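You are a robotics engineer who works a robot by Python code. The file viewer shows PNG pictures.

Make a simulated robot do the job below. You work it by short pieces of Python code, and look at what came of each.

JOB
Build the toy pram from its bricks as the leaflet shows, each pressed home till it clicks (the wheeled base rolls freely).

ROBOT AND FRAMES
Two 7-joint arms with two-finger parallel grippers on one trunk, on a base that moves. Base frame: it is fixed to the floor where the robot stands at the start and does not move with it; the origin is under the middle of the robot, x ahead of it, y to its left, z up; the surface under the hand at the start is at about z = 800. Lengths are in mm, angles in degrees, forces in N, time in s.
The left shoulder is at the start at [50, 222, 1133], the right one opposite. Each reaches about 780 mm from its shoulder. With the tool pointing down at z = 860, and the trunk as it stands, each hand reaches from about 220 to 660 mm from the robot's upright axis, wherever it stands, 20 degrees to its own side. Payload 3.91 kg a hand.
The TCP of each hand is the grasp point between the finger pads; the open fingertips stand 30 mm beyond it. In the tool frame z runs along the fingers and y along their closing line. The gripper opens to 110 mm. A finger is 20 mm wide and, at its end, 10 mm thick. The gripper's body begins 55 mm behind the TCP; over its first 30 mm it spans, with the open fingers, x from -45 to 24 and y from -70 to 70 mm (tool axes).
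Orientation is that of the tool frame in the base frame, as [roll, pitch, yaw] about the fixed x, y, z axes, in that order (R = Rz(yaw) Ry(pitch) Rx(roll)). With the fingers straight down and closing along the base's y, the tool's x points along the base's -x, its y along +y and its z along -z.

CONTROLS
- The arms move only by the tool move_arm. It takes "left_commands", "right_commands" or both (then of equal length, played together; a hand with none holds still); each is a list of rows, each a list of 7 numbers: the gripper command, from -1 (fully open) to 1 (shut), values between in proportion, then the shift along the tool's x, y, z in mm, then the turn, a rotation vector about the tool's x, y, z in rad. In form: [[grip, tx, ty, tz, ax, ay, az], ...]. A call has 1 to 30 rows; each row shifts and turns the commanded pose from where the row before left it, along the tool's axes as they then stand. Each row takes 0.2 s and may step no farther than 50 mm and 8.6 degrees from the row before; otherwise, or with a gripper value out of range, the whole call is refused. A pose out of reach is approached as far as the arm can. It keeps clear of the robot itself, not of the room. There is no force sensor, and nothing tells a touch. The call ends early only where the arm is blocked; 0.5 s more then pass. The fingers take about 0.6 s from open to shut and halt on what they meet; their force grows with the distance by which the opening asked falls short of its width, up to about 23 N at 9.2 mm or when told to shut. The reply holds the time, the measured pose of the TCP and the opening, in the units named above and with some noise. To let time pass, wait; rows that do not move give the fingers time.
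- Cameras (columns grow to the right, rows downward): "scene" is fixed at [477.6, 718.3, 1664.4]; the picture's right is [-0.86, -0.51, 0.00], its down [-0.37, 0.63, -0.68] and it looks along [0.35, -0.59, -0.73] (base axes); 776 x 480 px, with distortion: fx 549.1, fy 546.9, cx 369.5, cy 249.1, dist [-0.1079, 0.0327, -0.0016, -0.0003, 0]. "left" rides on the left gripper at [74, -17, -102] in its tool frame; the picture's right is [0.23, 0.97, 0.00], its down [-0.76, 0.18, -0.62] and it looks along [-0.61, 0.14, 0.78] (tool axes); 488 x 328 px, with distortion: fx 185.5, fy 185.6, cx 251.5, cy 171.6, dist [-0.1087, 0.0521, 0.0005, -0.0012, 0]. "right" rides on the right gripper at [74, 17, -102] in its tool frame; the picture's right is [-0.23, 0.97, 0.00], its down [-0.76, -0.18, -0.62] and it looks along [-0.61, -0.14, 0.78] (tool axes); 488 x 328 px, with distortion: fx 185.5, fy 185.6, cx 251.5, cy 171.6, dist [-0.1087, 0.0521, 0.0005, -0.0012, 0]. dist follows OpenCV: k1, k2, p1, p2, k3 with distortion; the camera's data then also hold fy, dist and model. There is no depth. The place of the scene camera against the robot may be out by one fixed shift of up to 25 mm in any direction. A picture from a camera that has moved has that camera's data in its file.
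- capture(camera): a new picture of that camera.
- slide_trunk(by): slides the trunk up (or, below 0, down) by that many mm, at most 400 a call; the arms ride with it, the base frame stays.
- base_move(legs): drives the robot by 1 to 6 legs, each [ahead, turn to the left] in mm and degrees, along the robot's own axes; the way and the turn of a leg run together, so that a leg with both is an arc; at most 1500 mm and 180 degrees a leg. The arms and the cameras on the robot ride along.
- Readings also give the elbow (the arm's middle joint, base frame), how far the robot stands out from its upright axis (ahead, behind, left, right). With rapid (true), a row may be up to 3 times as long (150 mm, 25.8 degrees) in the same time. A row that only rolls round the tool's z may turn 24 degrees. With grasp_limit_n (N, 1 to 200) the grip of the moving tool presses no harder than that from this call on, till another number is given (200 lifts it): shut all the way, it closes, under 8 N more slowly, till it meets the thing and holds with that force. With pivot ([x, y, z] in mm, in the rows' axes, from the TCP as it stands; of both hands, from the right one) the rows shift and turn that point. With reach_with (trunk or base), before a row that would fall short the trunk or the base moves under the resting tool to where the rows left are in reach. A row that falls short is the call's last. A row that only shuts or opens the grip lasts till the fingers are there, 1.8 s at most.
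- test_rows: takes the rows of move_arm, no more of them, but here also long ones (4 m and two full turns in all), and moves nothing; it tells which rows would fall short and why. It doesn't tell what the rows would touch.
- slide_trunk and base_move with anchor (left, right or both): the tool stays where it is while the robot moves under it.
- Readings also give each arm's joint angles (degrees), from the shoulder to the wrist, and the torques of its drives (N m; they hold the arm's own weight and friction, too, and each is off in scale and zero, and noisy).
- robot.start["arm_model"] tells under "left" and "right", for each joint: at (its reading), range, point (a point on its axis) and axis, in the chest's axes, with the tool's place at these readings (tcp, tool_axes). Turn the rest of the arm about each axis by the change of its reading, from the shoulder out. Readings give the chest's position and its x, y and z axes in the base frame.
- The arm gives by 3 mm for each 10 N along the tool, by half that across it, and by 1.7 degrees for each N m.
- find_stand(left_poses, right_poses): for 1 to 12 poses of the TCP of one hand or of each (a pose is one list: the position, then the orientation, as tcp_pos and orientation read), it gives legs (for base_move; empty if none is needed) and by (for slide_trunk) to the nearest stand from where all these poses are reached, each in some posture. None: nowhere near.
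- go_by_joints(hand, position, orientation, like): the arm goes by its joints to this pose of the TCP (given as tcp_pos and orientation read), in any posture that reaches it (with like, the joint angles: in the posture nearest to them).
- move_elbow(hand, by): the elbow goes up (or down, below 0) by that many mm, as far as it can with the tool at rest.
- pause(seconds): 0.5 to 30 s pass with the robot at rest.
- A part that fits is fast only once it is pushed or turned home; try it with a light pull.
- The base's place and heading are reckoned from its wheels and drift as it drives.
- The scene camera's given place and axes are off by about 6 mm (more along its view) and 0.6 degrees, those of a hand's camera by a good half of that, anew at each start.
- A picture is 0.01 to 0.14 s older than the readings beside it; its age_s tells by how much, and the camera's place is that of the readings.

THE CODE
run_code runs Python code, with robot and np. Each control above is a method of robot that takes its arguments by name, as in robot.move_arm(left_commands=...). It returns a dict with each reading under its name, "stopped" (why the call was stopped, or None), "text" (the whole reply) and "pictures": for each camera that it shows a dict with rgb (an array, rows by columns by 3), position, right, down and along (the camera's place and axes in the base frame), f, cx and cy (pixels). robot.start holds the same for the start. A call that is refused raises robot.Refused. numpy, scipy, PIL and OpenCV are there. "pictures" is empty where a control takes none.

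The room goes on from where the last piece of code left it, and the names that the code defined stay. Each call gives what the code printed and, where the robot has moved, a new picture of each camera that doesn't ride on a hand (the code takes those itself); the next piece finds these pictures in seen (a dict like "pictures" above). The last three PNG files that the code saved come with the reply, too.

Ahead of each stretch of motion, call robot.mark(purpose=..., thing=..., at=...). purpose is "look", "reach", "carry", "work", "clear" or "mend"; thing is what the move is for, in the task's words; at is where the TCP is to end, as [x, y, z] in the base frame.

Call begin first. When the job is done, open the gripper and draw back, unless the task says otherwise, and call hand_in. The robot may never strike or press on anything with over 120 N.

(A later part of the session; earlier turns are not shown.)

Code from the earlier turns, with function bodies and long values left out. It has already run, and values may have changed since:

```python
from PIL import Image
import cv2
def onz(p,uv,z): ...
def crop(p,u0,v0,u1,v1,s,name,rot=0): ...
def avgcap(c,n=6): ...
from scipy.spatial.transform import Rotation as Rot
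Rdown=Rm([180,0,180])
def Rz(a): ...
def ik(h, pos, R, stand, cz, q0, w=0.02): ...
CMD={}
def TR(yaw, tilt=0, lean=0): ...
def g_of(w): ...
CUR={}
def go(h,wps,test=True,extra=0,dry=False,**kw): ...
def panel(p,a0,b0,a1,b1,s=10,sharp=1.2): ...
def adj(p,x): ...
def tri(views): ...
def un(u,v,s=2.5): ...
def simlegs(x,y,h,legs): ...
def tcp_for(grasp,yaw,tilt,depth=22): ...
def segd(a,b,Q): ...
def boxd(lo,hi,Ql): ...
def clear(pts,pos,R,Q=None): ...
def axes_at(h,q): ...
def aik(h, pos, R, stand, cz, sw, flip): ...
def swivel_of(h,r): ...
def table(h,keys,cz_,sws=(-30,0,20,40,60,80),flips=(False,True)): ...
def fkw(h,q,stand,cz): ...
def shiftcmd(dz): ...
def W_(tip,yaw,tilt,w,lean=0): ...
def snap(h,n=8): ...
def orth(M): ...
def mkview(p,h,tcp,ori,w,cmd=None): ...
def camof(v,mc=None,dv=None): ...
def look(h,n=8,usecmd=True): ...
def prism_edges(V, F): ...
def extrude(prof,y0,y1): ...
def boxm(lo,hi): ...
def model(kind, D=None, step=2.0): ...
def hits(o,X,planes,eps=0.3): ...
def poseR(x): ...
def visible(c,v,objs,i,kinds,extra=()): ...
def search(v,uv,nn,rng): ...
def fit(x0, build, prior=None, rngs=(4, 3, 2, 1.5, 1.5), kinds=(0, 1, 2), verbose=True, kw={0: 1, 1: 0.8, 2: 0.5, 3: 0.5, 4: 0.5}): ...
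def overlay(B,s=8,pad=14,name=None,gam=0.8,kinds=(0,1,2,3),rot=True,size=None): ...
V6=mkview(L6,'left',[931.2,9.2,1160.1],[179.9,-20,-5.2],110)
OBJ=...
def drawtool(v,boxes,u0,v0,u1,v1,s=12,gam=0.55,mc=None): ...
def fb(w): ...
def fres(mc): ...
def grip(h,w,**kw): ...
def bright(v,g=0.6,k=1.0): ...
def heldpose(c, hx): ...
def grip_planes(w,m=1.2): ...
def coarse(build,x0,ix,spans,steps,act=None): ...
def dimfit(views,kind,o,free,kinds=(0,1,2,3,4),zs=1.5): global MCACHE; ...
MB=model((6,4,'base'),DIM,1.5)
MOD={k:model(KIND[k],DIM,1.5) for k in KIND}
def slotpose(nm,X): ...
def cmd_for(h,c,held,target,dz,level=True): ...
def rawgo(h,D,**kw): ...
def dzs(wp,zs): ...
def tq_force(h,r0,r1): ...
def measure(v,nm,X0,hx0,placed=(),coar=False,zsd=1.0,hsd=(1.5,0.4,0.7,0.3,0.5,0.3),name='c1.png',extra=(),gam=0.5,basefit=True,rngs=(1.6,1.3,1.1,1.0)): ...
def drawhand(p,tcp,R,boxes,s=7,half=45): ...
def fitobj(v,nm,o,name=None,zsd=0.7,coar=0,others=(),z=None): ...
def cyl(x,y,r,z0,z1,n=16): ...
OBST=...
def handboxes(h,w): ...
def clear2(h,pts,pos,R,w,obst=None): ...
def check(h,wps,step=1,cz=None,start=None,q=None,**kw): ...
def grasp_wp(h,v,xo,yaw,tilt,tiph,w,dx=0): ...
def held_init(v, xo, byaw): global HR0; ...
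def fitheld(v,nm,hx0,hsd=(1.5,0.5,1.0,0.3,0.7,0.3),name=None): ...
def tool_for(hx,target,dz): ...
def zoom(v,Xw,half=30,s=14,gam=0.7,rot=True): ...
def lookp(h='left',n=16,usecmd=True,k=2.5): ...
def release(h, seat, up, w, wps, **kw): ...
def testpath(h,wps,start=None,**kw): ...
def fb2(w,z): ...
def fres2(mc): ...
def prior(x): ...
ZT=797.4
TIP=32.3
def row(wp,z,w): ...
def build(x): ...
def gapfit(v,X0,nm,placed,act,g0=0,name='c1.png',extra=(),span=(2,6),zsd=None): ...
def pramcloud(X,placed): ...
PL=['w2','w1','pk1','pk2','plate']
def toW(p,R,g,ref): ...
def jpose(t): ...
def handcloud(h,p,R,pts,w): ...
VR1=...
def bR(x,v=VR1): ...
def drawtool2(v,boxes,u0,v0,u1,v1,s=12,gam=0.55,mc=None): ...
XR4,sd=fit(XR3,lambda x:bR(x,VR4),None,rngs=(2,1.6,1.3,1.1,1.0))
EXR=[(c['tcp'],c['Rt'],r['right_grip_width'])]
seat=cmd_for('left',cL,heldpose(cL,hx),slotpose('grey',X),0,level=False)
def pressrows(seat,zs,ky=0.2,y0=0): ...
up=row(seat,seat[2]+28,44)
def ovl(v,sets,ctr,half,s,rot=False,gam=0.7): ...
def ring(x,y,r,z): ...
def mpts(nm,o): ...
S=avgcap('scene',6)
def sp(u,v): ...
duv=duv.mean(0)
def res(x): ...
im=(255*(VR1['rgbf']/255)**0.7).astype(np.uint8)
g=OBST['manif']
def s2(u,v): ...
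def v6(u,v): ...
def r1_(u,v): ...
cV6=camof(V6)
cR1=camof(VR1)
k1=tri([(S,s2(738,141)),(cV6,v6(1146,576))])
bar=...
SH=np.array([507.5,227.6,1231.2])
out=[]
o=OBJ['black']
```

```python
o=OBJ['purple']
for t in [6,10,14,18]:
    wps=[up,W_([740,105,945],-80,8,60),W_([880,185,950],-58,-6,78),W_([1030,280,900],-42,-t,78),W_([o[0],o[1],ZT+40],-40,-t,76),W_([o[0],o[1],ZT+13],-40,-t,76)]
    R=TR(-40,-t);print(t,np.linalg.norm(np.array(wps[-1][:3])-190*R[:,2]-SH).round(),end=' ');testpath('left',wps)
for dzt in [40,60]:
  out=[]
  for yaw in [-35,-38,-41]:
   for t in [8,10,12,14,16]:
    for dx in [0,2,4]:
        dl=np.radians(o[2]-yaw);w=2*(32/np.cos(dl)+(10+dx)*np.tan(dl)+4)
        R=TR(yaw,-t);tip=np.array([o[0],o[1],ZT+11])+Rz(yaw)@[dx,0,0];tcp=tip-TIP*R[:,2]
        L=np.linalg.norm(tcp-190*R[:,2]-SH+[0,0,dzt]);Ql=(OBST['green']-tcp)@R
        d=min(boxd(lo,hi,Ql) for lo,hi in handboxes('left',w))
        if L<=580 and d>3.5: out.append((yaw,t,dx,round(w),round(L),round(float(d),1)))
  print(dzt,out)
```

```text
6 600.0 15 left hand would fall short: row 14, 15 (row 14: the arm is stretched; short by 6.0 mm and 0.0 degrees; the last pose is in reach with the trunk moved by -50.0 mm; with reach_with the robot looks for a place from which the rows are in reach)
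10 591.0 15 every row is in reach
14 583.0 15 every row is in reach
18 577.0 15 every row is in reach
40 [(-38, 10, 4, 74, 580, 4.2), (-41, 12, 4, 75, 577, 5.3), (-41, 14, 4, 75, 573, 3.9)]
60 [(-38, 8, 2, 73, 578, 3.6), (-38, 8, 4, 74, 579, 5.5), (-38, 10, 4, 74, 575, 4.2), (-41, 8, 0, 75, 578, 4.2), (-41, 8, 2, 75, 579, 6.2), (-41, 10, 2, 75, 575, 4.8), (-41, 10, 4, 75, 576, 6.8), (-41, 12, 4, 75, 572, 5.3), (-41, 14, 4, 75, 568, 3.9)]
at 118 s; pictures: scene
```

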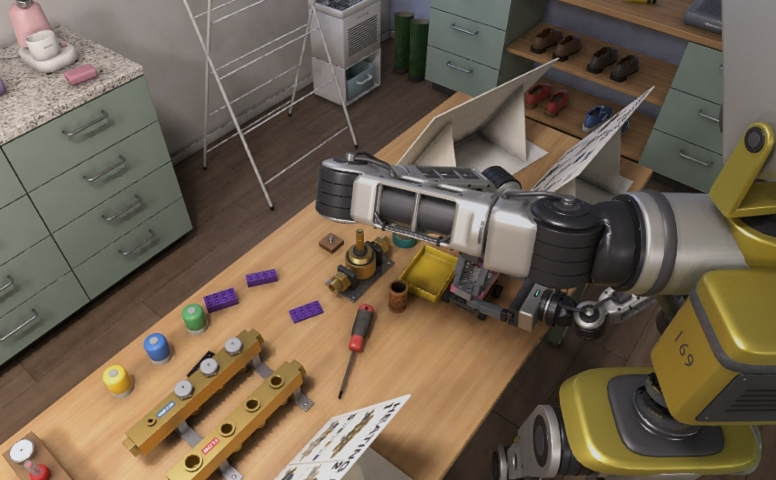

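```python
o=OBJ['purple'];yaw,t,dx=-45,-18.5,3.5
tipg=np.array([o[0],o[1],ZT+13])+Rz(yaw)@[dx,0,0]
wps=[up,W_([740,105,945],-82,8,58),W_([880,180,945],-64,-5,77),W_([1035,268,895],-48,-17,77),W_(tipg+[0,-1,28],yaw,t,77)]
q=check('left',wps+[W_(tipg,yaw,t,77)],1,start=row(seat,seat[2],44),vmax=45)
testpath('left',wps+[W_(tipg,yaw,t,77)])
```

```text
[652.  60. 930. -93.  15.] [  76.   66. -102.  130. -102.   88.   33.] e 0.0 elb [ 801.  244. 1193.] [('PRAM', 12), ('tray', 81)]
[675.  70. 959. -90.  13.] [ 80.  73. -99. 131. -98.  90.  29.] e 0.0 elb [ 798.  281. 1208.] [('PRAM', 36), ('dirty', 85)]
[713.  87. 971. -85.  10.] [ 82.  83. -97. 130. -97.  88.  23.] e 0.0 elb [ 787.  327. 1218.] [('PRAM', 50), ('dirty', 81)]
[750. 106. 975. -81.   7.] [ 82.  91. -97. 127. -97.  85.  16.] e 0.0 elb [ 771.  364. 1225.] [('PRAM', 72), ('dirty', 84)]
[788. 127. 975. -76.   4.] [ 82.  97. -97. 123. -96.  81.  10.] e 0.0 elb [ 753.  394. 1229.] [('tap', 63), ('dirty', 84)]
[824. 149. 975. -71.   0.] [ 83. 103. -97. 118. -95.  77.   5.] e 0.0 elb [ 738.  416. 1232.] [('tap', 65), ('dirty', 85)]
[860. 171. 975. -66.  -3.] [ 84. 106. -98. 112. -94.  73.   0.] e 0.0 elb [ 726.  430. 1234.] [('tap', 74), ('dirty', 96)]
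[897. 193. 974. -62.  -7.] [ 85. 108. -99. 105. -92.  69.  -5.] e 0.0 elb [ 719.  437. 1233.] [('tap', 72), ('dirty', 121)]
[933. 215. 967. -58. -10.] [  85.  108. -101.   97.  -89.   65.   -9.] e 0.0 elb [ 718.  438. 1232.] [('tap', 78), ('manif', 117)]
[967. 236. 955. -54. -13.] [  86.  107. -105.   88.  -85.   59.  -15.] e 0.0 elb [ 721.  434. 1229.] [('tap', 85), ('manif', 103)]
[1001.  257.  940.  -50.  -15.] [  88.  104. -109.   78.  -79.   54.  -21.] e 0.0 elb [ 731.  424. 1225.] [('green', 97), ('manif', 102)]
[1034.  277.  921.  -48.  -17.] [  88.   99. -117.   65.  -68.   49.  -30.] e 0.0 elb [ 747.  403. 1221.] [('green', 60), ('manif', 98)]
[1063.  295.  897.  -46.  -18.] [  81.   90. -124.   49.  -44.   45.  -45.] e 0.0 elb [ 770.  365. 1216.] [('green', 29), ('manif', 81)]
[1078.  306.  860.  -45.  -18.] [  57.   78. -118.   30.  -16.   47.  -60.] e 0.0 elb [ 784.  322. 1179.] [('green', 12), ('manif', 65)]
[1078.  307.  839.  -45.  -18.] [  47.   72. -114.   21.   -8.   50.  -64.] e 0.0 elb [ 782.  306. 1150.] [('green', 4), ('manif', 58)]
15 every row is in reach
at 118 s; pictures: scene
```

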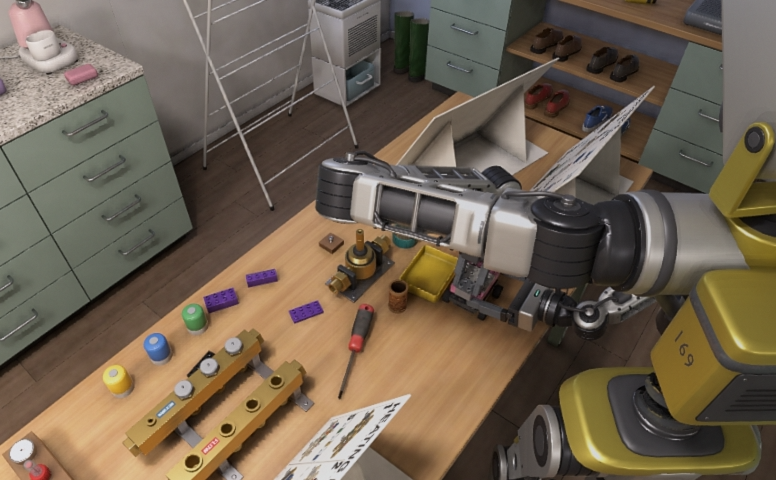

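```python
def letgo(seat,w,thing,upz=0,lift=None):
    a=list(seat);a[2]+=upz;b=list(a);b[6]=g_of(w)
    robot.mark(purpose='clear',thing=thing,at=[float(x) for x in b[:3]])
    return rawgo('left',[a,b,b])
r=letgo(seat,44,'grey 2x2 brick')
robot.mark(purpose='reach',thing='purple 2x4 brick',at=[float(x) for x in W_(tipg,yaw,t,77)[:3]])
r=go('left',wps)
print(r['left_tcp_pos'],r['left_orientation'],r['left_joint angles'],r['chest position'],r['right_tcp_pos'],r['right_grip_width'],np.round(CUR['left'],1))
VP=lookp('left');VR=lookp('right')
xo=fitobj(VP,'purple',OBJ['purple'],'a.png',coar=4)
def bR(x,v,pl=None): 
    pl=PL if pl is None else pl
    return [(v,camof(v),[(MB,x[:3]-[0,0,10],Rz(x[3]))]+[(MOD[p],)+slotpose(p,x) for p in pl],list(range(1,len(pl)+1)),())]
xg=gapfit(VR,XR4,'grey',PL[:-1],['plate','pk1','pk2'],name=None,span=(1,1))
overlay(bR(xg[:4],VR),size=1000,name='b.png',kinds=(0,1,2,4),gam=0.6,rot=False,pad=25)
Image.fromarray(cv2.resize((255*(VP['rgbf']/255)**0.7).astype(np.uint8)[::-1,::-1],None,fx=2.2,fy=2.2,interpolation=cv2.INTER_CUBIC)).save('c.png')
```

```text
cmd [652.   60.1 908.5 -92.7  15.   -0.1] meas [652.7, 59.3, 910.0] [-179.7, 15.1, -92.9] w 43.7 tq [8.03, 2.5, 4.53, 2.1, 0.09, 0.19, 0.02]
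[1078.1, 304.8, 869.3] [-179.9, -18.5, -45.0] [66.2, 81.0, -126.4, 35.2, -18.2, 45.1, -58.3] [290.8, 160.6, 1230.2] [612.9, 22.3, 859.7] 95.1 [1078.4  305.5  866.8  -45.   -18.5    0.    -0.4]
coarse [(4607, [1082.7, 301.3, -34.9]), (4551, [1081.7, 301.3, -34.9]), (4410, [1082.7, 301.3, -32.9])]
fit n 354 mad 0.34
purple [1082.15  301.34  796.59  -34.8 ] [0.11 0.09 0.4  0.26]
coarse [(17114, [650.9, 20.4, 0.0]), (15380, [650.9, 20.4, 1.5]), (14925, [650.9, 20.4, -1.5])]
fit n 986 mad 0.36
pram [650.88  20.59 829.85  87.6 ] gap 0.27 [0.15 0.05 0.11 0.11 0.11]
at 122 s; pictures: scene, a.png, b.png, c.png
```

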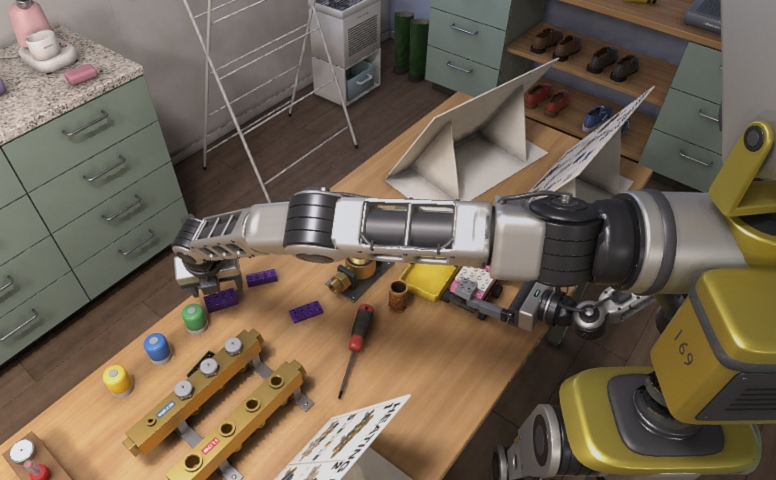

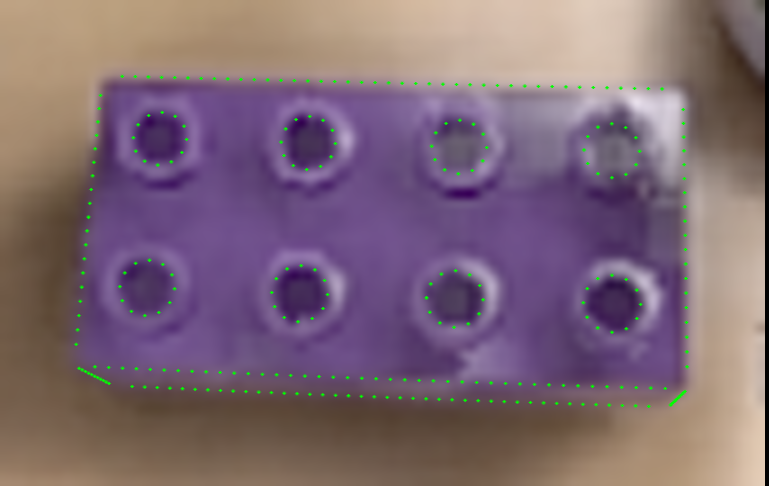

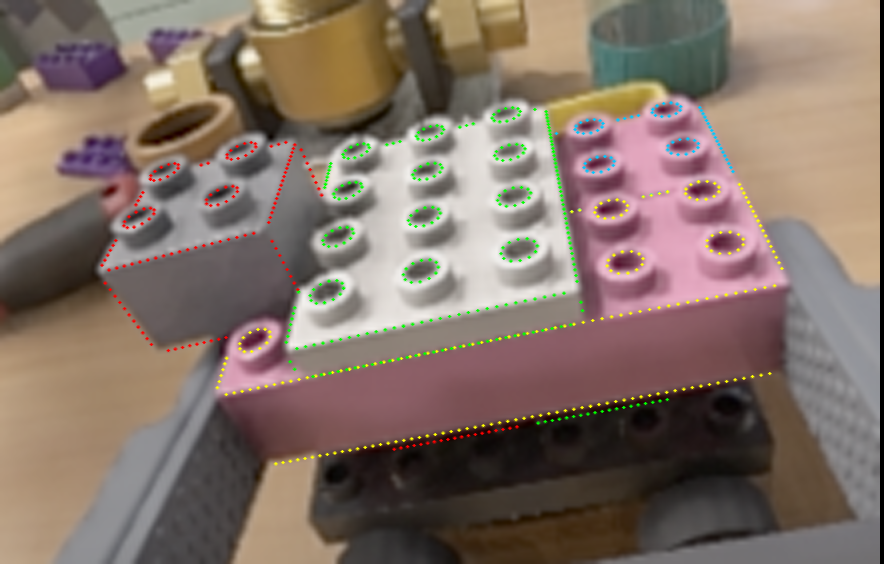

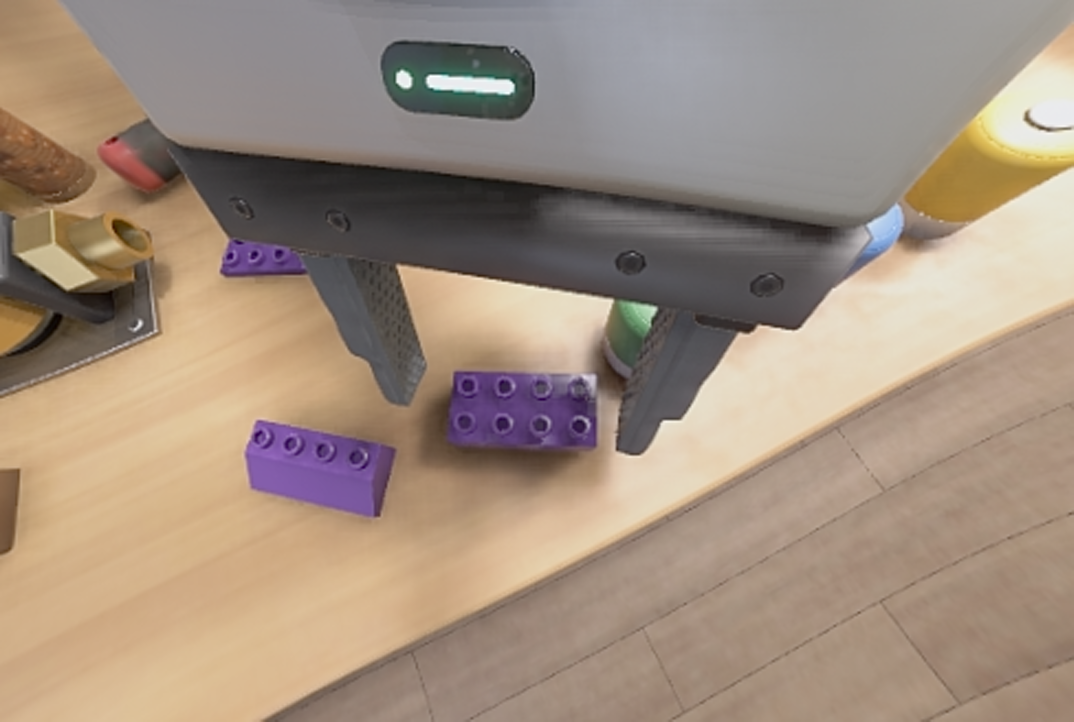

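```python
cx,cy=1087+xo[0]-o[0],370.5+xo[1]-o[1]
Image.fromarray(ovl(VP,[np.vstack([ring(cx,cy,20,xo[2]),ring(cx,cy,21,xo[2]+12)])],[cx,cy,800],30,12,True)).save('a.png')
gw=grasp_wp('left',VP,xo,yaw,t,13,77,dx=3.5);print(np.round(gw,2),VP['raw'][0])
xs=fitobj(VP,'slope',OBJ['slope'],'b.png',coar=3)
testpath('left',[gw])
```

```text
[1078.09  306.42  835.94  -45.01  -18.5     0.     -0.4 ] [[1078.19  303.79  870.68]
 [1078.1   304.8   869.3 ]
 [1078.44  305.53  866.85]]
coarse [(4010, [1052.6, 206.3, -41.8]), (3946, [1053.6, 206.3, -41.8]), (3738, [1052.6, 205.3, -41.8])]
fit n 278 mad 0.28
slope [1053.24  206.25  797.71  -42.08] [0.19 0.23 0.47 0.2 ]
2 every row is in reach
at 122 s; pictures: scene, a.png, b.png
```

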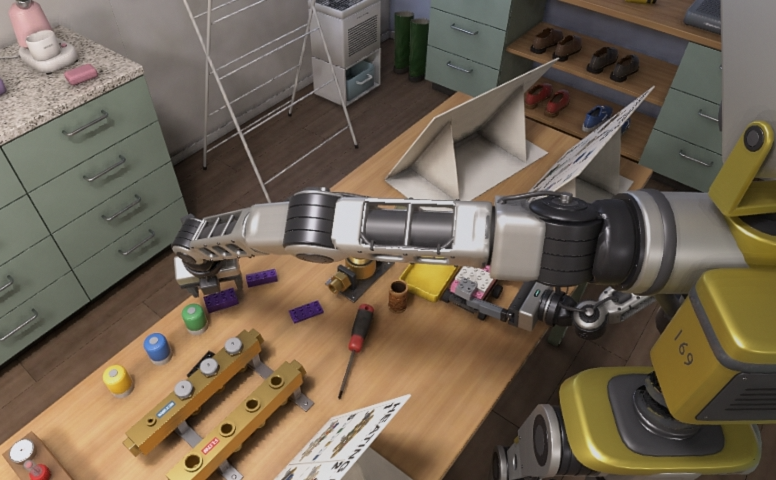

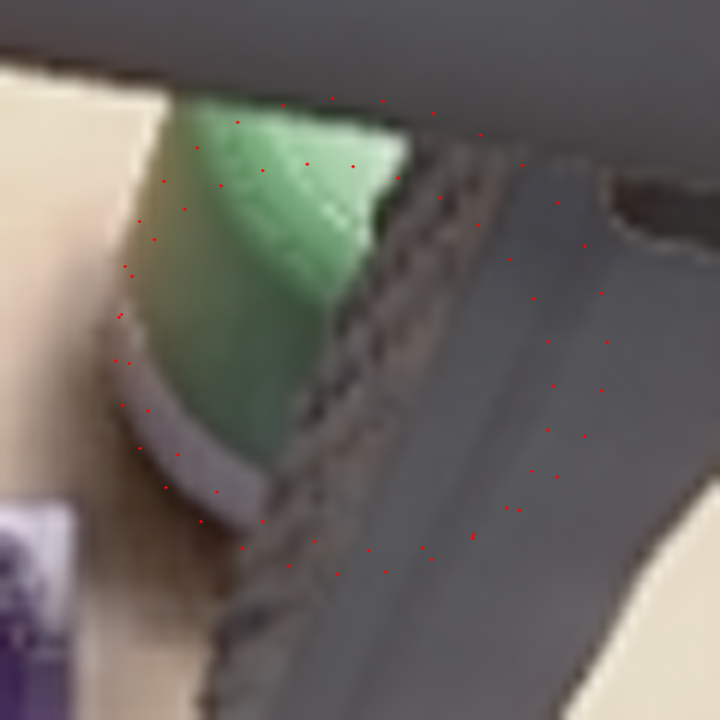

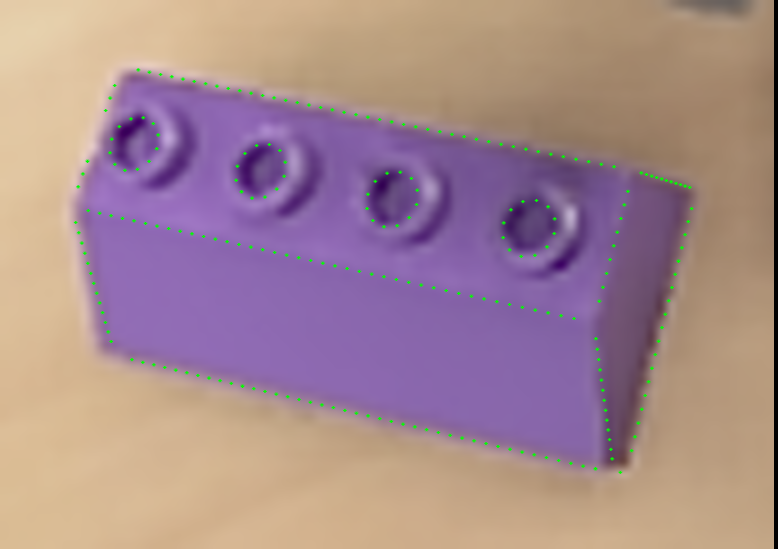

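```python
OBJ['slope']=[xs[0],xs[1],xs[3]]
robot.mark(purpose='reach',thing='purple 2x4 brick',at=[float(x) for x in gw[:3]])
gw[2]+=0.8
r=go('left',[gw],vmax=14)
print(r['left_tcp_pos'],r['left_orientation'],r['left_joint angles'],r['chest position'],r['right_tcp_pos'],r['left_joint torques'])
VP2=lookp('left',usecmd=False)
xo2=fitobj(VP2,'purple',[xo[0],xo[1],xo[3]],None,coar=2,z=xo[2])
c=camof(VP2);print('brick in tool',(xo2[:3]-c['tcp'])@c['Rt'],'tip height',(c['tcp']+TIP*c['Rt'][:,2])[2]-xo2[2])
Image.fromarray(ovl(VP2,[np.vstack([ring(cx,cy,20,xo[2]),ring(cx,cy,21,xo[2]+12)])],[xo[0]+8,xo[1]+15,810],65,7,True)).save('a.png')
crop(avgcap('scene',6),170,255,290,365,8,'c.png')
```

```text
[1077.8, 305.0, 839.1] [-180.0, -18.5, -44.9] [51.3, 73.8, -122.5, 24.4, -3.7, 47.4, -64.7] [290.9, 160.6, 1230.2] [612.8, 22.3, 859.7] [5.31, 10.52, 1.08, -4.04, 0.18, -0.23, 0.1]
coarse [(4803, [1082.1, 300.3, -34.8]), (3789, [1082.1, 300.3, -32.8]), (3741, [1082.1, 300.3, -36.8])]
fit n 353 mad 0.3
purple [1082.11  300.19  796.87  -34.77] [0.1  0.08 0.31 0.18]
brick in tool [-7.59  0.97 42.59] tip height 12.164976965145684
at 123 s; pictures: scene, a.png, c.png
```

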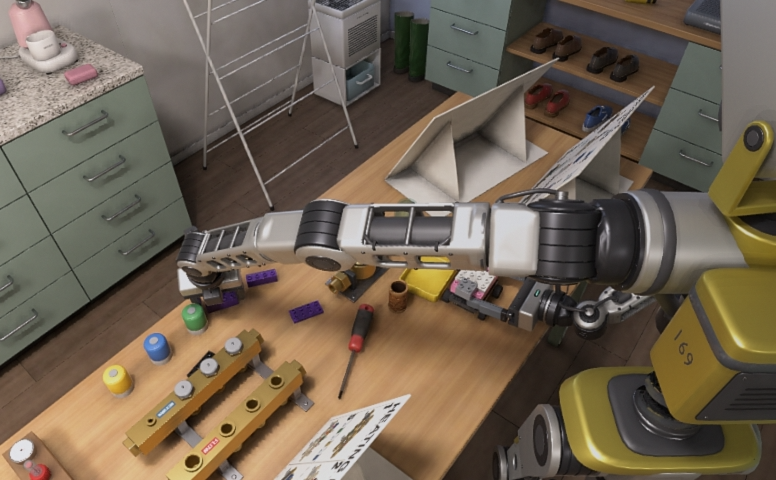

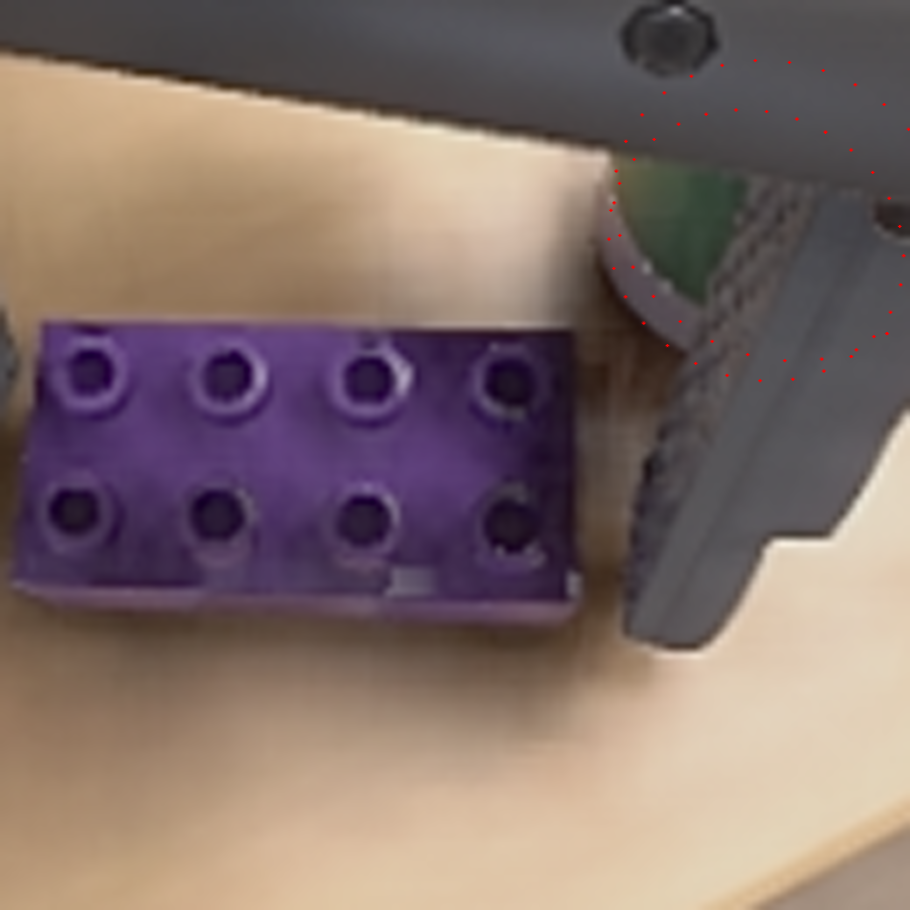

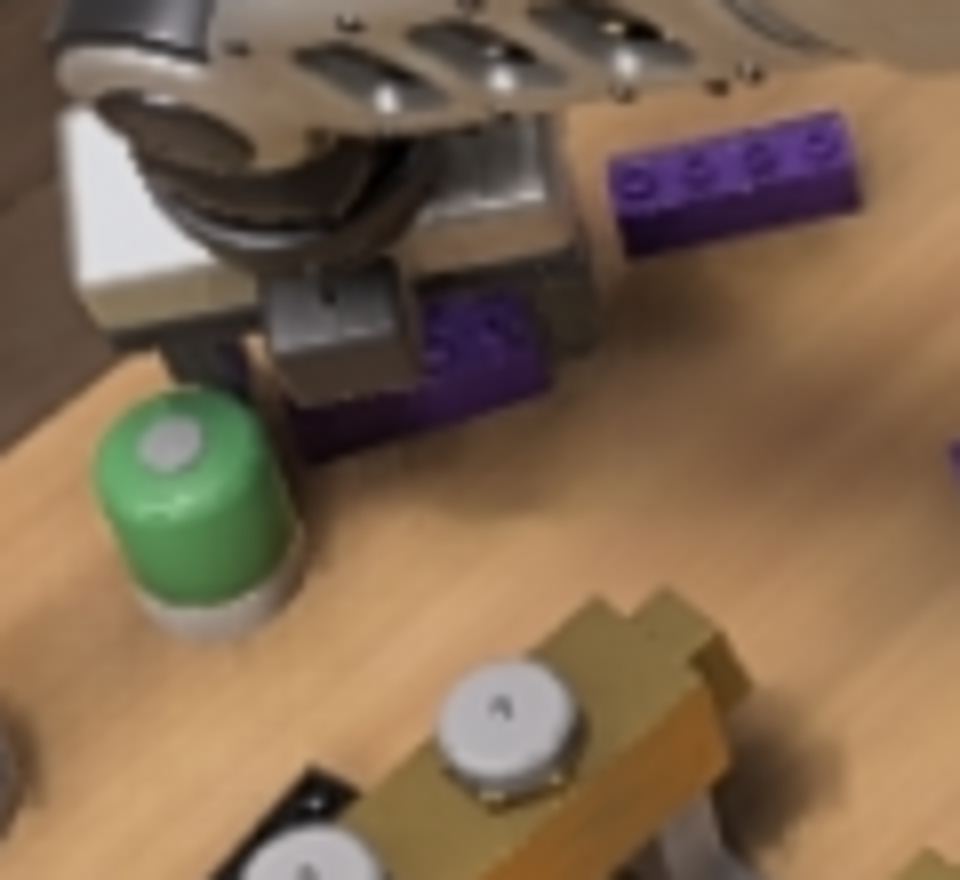

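```python
a=list(CUR['left']);a[2]-=2.5;a[0]+=0.3;a[1]-=1.0
rawgo('left',[a])
r=grip('left',-1);print(r['left_grip_width'],r['left_tcp_pos'],r['left_orientation'])
VP3=lookp('left',usecmd=False)
def build(x): return [(VP3,camof(VP3),[(MOD['purple'],x[:3],Rz(x[3]))],[0],())]
x0=coarse(build,np.r_[xo2[:3],-40],[0,1,3],[3,3,6],[1,1,2])
xo3=fitobj(VP3,'purple',[x0[0],x0[1],x0[3]],'a.png',z=xo2[2])
crop(avgcap('scene',6),170,255,290,365,8,'c.png')
```

```text
cmd [1078.4  305.4  834.2  -45.   -18.5    0. ] meas [1077.5, 305.4, 835.2] [-179.8, -18.4, -44.9] w 76.5 tq [4.37, 10.26, 1.38, -4.73, 0.3, 0.0, 0.01]
63.1 [1077.4, 305.3, 835.1] [-179.8, -18.6, -45.0]
coarse [(1007, [1079.1, 303.2, -40.0]), (962, [1080.1, 303.2, -38.0]), (930, [1079.1, 303.2, -38.0])]
fit n 213 mad 0.76
purple [1079.14  303.33  797.09  -39.64] [0.2  0.2  0.56 0.38]
at 125 s; pictures: scene, a.png, c.png
```

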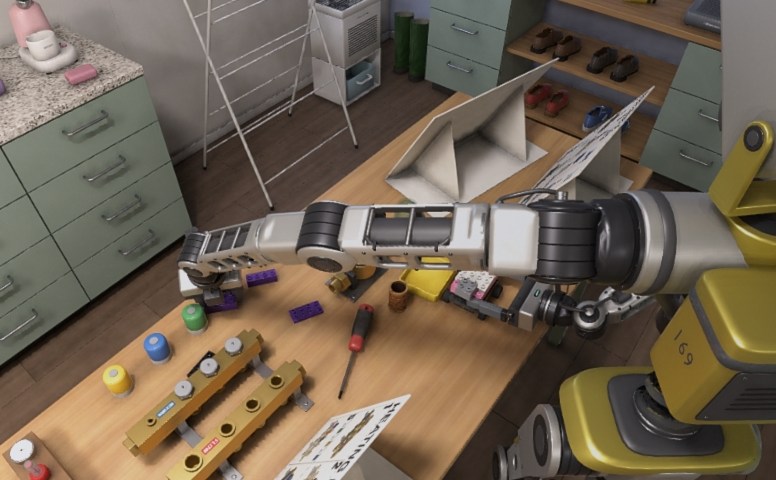

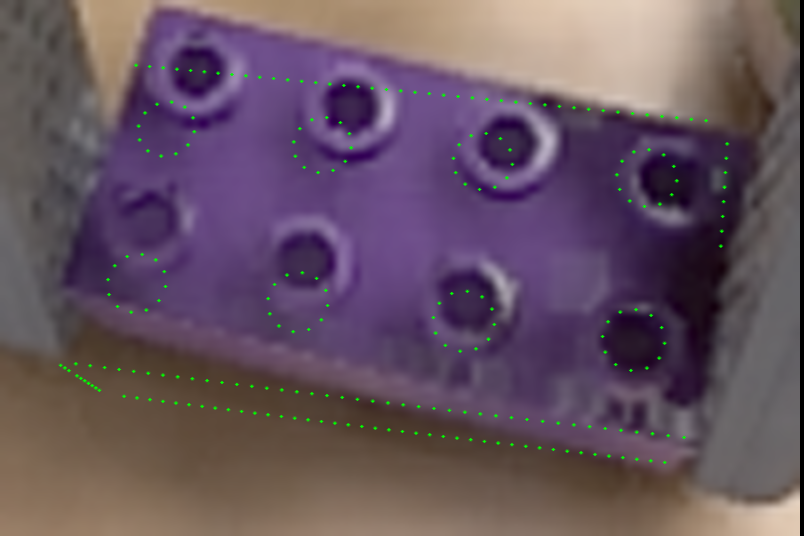

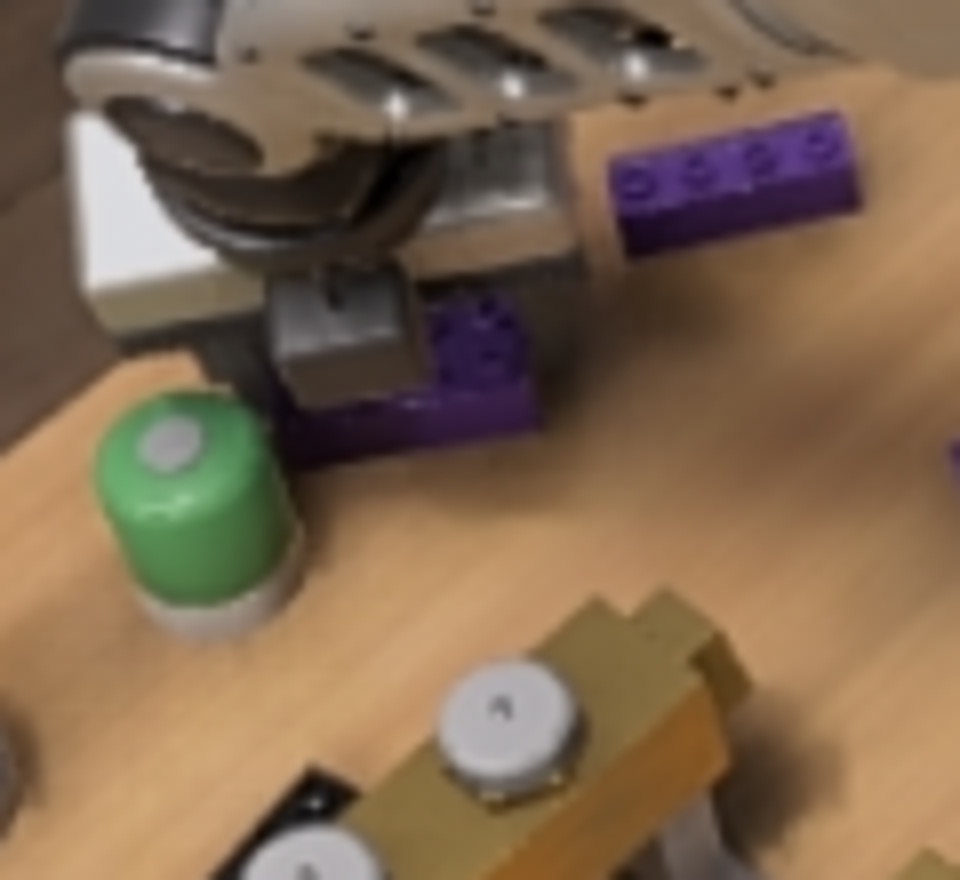

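```python
x0=coarse(build,np.r_[1079,305,xo2[2],-45],[0,1,3],[7,7,2],[1,1,2])
xo3=fitobj(VP3,'purple',[x0[0],x0[1],x0[3]],None,z=xo2[2])
hx0=held_init(VP3,xo3,xo3[3]);hxp=fitheld(VP3,'purple',hx0,name='a.png')
c=camof(VP3);print('tip rel brick',(c['tcp']+TIP*c['Rt'][:,2]-xo3[:3])@Rz(xo3[3]))
XP=np.array([650.2,21.7,828.2,87.6]);OBST['PRAM']=pramcloud(XP,PL)
OBST['RH']=handcloud('right',CMD['right'][0],CMD['right'][1],ik('right',CMD['right'][0],CMD['right'][1],(290.9,160.6,-59.9),1230.2,r['right_joint angles'])[2],95)
hov=tool_for(hxp,slotpose('purple',XP),18);print(np.round(hov,1))
cur=list(CUR['left'])
l1=list(cur);l1[0]+=1;l1[1]-=3;l1[2]+=30
wps=[l1,W_([1030,255,905],-50,-18.5,-1),W_([880,175,955],-66,-18.5,-1),W_([735,70,950],-84,-18.5,-1),row(hov,hov[2]+26,-1),hov]
q=check('left',wps,1);testpath('left',wps)
```

```text
coarse [(3838, [1077.0, 306.0, -47.0]), (3329, [1078.0, 306.0, -47.0]), (3172, [1078.0, 306.0, -45.0])]
fit n 312 mad 0.26
purple [1077.31  306.1   796.81  -47.1 ] [0.15 0.12 0.4  0.19]
fit n 309 mad 0.62
held [-13.89   0.26  36.26  -0.4    0.01   0.52] [0.36 0.2  0.48 0.28 0.51 0.24] from [-14.03   0.3   36.58   0.     0.     0.  ]
tip rel brick [11.93  0.72  8.51]
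[648.9 -11.9 925.1 -91.8 -18.5   0.2   1. ]
[1079.  304.  856.  -45.  -18.] [  59.   78. -124.   31.  -12.   46.  -61.] e 0.0 elb [ 788.  319. 1180.] [('green', 18), ('manif', 64)]
[1068.  292.  894.  -46.  -18.] [  71.   89. -115.   48.  -42.   45.  -46.] e 0.0 elb [ 775.  361. 1214.] [('green', 44), ('manif', 82)]
[1041.  273.  921.  -48.  -18.] [  72.   98. -105.   64.  -60.   46.  -34.] e 0.0 elb [ 755.  396. 1232.] [('green', 78), ('manif', 100)]
[1010.  254.  942.  -51.  -18.] [ 71. 104. -99.  78. -70.  47. -25.] e 0.0 elb [ 738.  418. 1244.] [('manif', 111), ('green', 116)]
[975. 235. 959. -55. -18.] [ 70. 108. -95.  89. -76.  48. -20.] e 0.0 elb [ 722.  435. 1255.] [('tap', 108), ('manif', 115)]
[939. 217. 973. -59. -18.] [ 69. 112. -92. 100. -80.  49. -16.] e 0.0 elb [ 709.  447. 1263.] [('tap', 94), ('manif', 131)]
[901. 198. 981. -63. -18.] [ 68. 115. -91. 109. -84.  50. -12.] e 0.0 elb [ 699.  455. 1270.] [('tap', 83), ('screw', 140)]
[865. 177. 983. -67. -18.] [ 68. 116. -90. 117. -88.  49.  -7.] e 0.0 elb [ 696.  457. 1273.] [('tap', 72), ('dirty', 119)]
[829. 153. 983. -72. -18.] [ 67. 115. -89. 124. -93.  50.  -3.] e 0.0 elb [ 700.  454. 1272.] [('tap', 63), ('dirty', 97)]
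[794. 128. 982. -77. -18.] [ 67. 112. -89. 130. -98.  50.   3.] e 0.0 elb [ 709.  446. 1268.] [('tap', 65), ('dirty', 90)]
[761. 102. 980. -81. -18.] [  67.  108.  -88.  135. -103.   52.    9.] e 0.0 elb [ 725.  432. 1259.] [('dirty', 89), ('tap', 89)]
[728.  74. 978. -85. -18.] [  67.  101.  -88.  138. -108.   55.   17.] e 0.0 elb [ 746.  408. 1246.] [('PRAM', 67), ('dirty', 89)]
[698.  44. 974. -87. -18.] [  67.   93.  -88.  140. -113.   59.   25.] e 0.0 elb [ 769.  373. 1228.] [('PRAM', 55), ('RH', 87)]
[670.  12. 968. -90. -18.] [  67.   83.  -88.  140. -118.   63.   32.] e 0.0 elb [ 788.  329. 1208.] [('PRAM', 57), ('RH', 79)]
[649. -12. 946. -92. -18.] [  65.   74.  -90.  137. -124.   64.   37.] e 0.0 elb [ 797.  289. 1187.] [('PRAM', 42), ('RH', 47)]
[649. -12. 925. -92. -18.] [  62.   73.  -91.  135. -128.   62.   38.] e 0.0 elb [ 797.  286. 1180.] [('PRAM', 21), ('RH', 27)]
16 every row is in reach
at 125 s; pictures: scene, a.png
```

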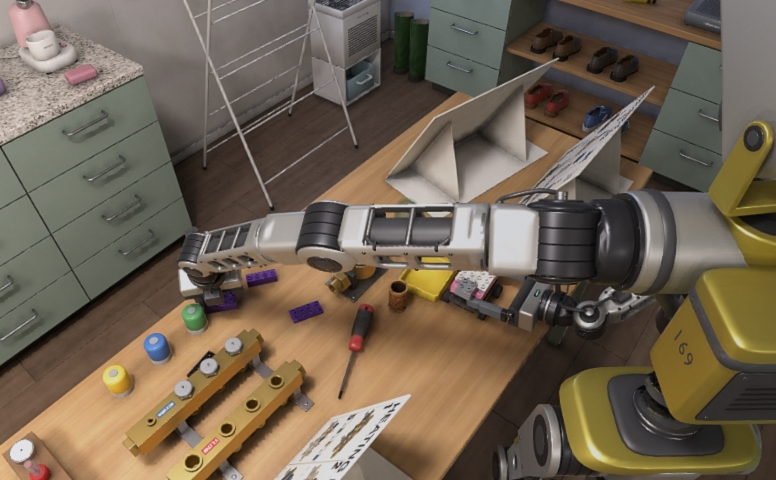

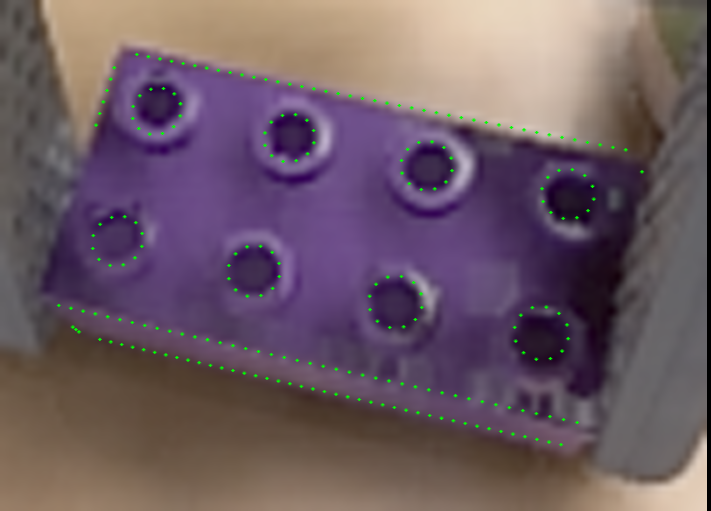

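```python
c=camof(VP3);HR0=c['Rt'].T@Rz(xo3[3]);hx0=np.r_[c['Rt'].T@(xo3[:3]-c['tcp']),0,0,0]
hxp=fitheld(VP3,'purple',hx0,hsd=(3,3,1.5,3,3,3),name='a.png')
tt,RR=heldpose(c,hxp);print(tt,Rot.from_matrix(RR).as_euler('ZYX',degrees=True),'brick y axis in tool',(c['Rt'].T@RR[:,1]).round(4))
Image.fromarray(ovl(VP3,[],[xo3[0],xo3[1],810],70,7,True,gam=0.5) if False else zoom(VP3,[xo3[0],xo3[1],812],70,7,0.5)).save('b.png')
print(VP3['raw'][0],[Rot.from_matrix(R_@(Rz(180)@Rdown).T).as_euler('ZYX',degrees=True).round(2) for R_ in VP3['raw'][1]])
```

```text
fit n 312 mad 0.24
held [-13.88   0.77  36.47  -1.32   0.26  -0.85] [0.32 0.28 0.38 0.7  0.53 0.47] from [-14.03   0.3   36.58   0.     0.     0.  ]
[1077.06  305.69  796.96] [-46.71  -0.32  -1.52] brick y axis in tool [ 0.02 -1.    0.04]
[[1079.87  304.74  836.8 ]
 [1077.4   305.3   835.1 ]] [array([-45.07, -18.4 ,   0.19]), array([-45. , -18.6,   0.2])]
at 125 s; pictures: a.png, b.png
```

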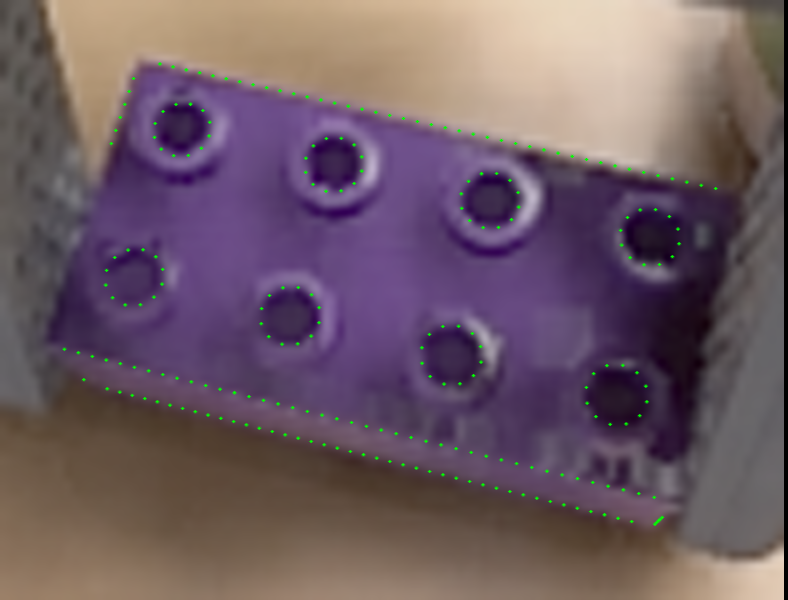

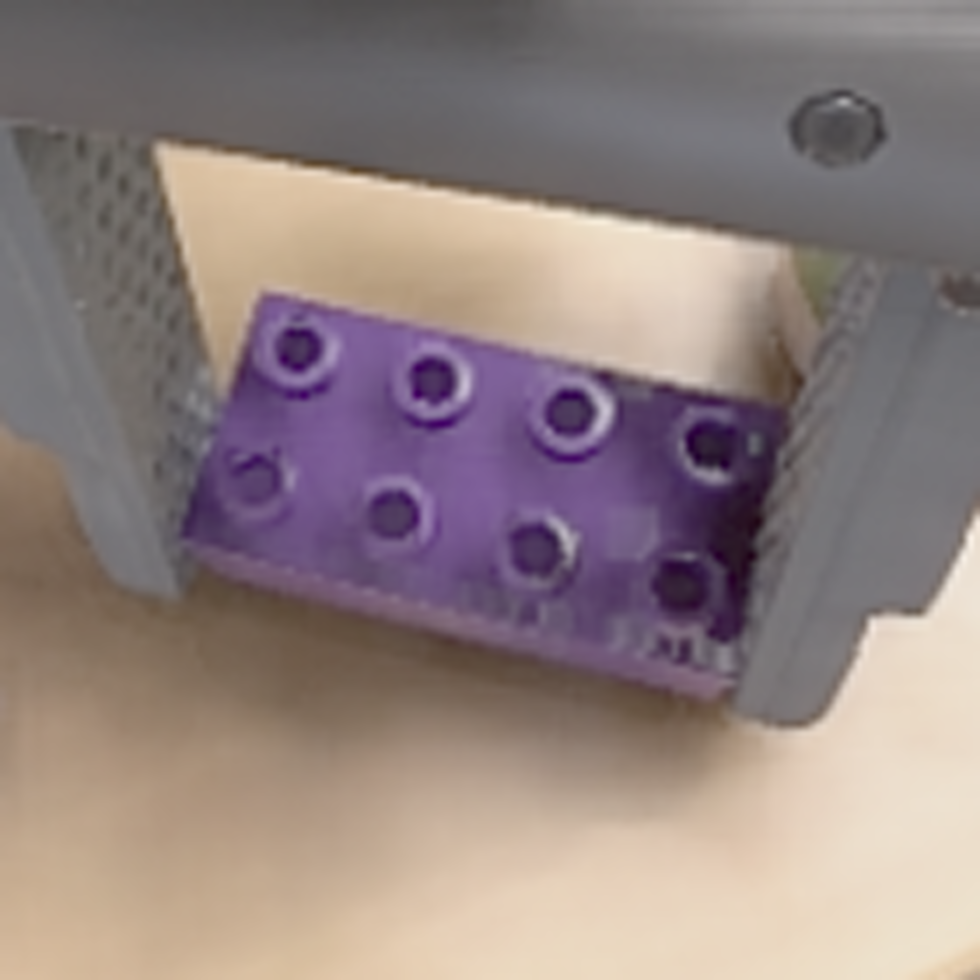

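```python
hxa=hxp.copy();hxa[3:]=0
hov=tool_for(hxa,slotpose('purple',XP),17);print(np.round(hov,1))
wps=[l1,W_([1030,255,900],-50,-18.5,-1),W_([880,178,945],-66,-18.5,-1),W_([735,68,940],-84,-18.5,-1),row(hov,hov[2]+22,-1),hov]
robot.mark(purpose='carry',thing='purple 2x4 brick',at=[float(x) for x in hov[:3]])
r=go('left',wps);print(r['left_tcp_pos'],r['left_orientation'],r['left_grip_width'],r['left_joint angles'],r['right_tcp_pos'])
VL=lookp('left');VR=lookp('right')
hxp2=fitheld(VL,'purple',hxp,hsd=(3,3,1.5,3,3,3),name=None)
X,hx,cL=measure(VL,'purple',XP,hxp2,placed=PL,coar=3,basefit=False,extra=EXR,name='b.png',hsd=(2,1,0.7,1,1,1))
wp=cmd_for('left',cL,heldpose(cL,hx),slotpose('purple',X),6.5);print(np.round(wp,2),np.round(CUR['left'],2))
Image.fromarray(zoom(VR,XR4[:3]+[0,0,50],100,5,0.55,rot=False)).save('a.png')
```

```text
[649.5 -11.9 924.3 -90.3 -18.5   0.2   1. ]
[650.2, -14.0, 922.7] [-179.5, -18.2, -90.3] 63.1 [65.5, 72.3, -94.9, 134.7, -128.2, 61.7, 40.4] [612.9, 22.4, 859.7]
fit n 318 mad 0.28
held [-13.66   0.73  36.06  -1.56   0.24  -1.04] [0.33 0.27 0.4  0.69 0.57 0.44] from [-13.88   0.77  36.47  -1.32   0.26  -0.85]
coarse [(4406, [650.0, 20.8, 87.6]), (3891, [650.0, 20.1, 87.6]), (3882, [650.7, 20.8, 87.6])]
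fit n 504 mad 0.24
pram [650.12  20.55 828.27  87.66] [0.11 0.14 0.43 0.29] held [-13.63   0.73  36.02  -1.57   0.24  -1.05] [0.29 0.22 0.35 0.54 0.5  0.36]
brick minus slot [ 0.68 -0.09 16.98] rot needed [ 0.04 -1.59 -0.49]
[647.73 -11.8  913.81 -91.35 -18.44   1.87   1.  ] [649.49 -11.86 924.29 -90.33 -18.5    0.2    1.  ]
at 129 s; pictures: scene, b.png, a.png
```

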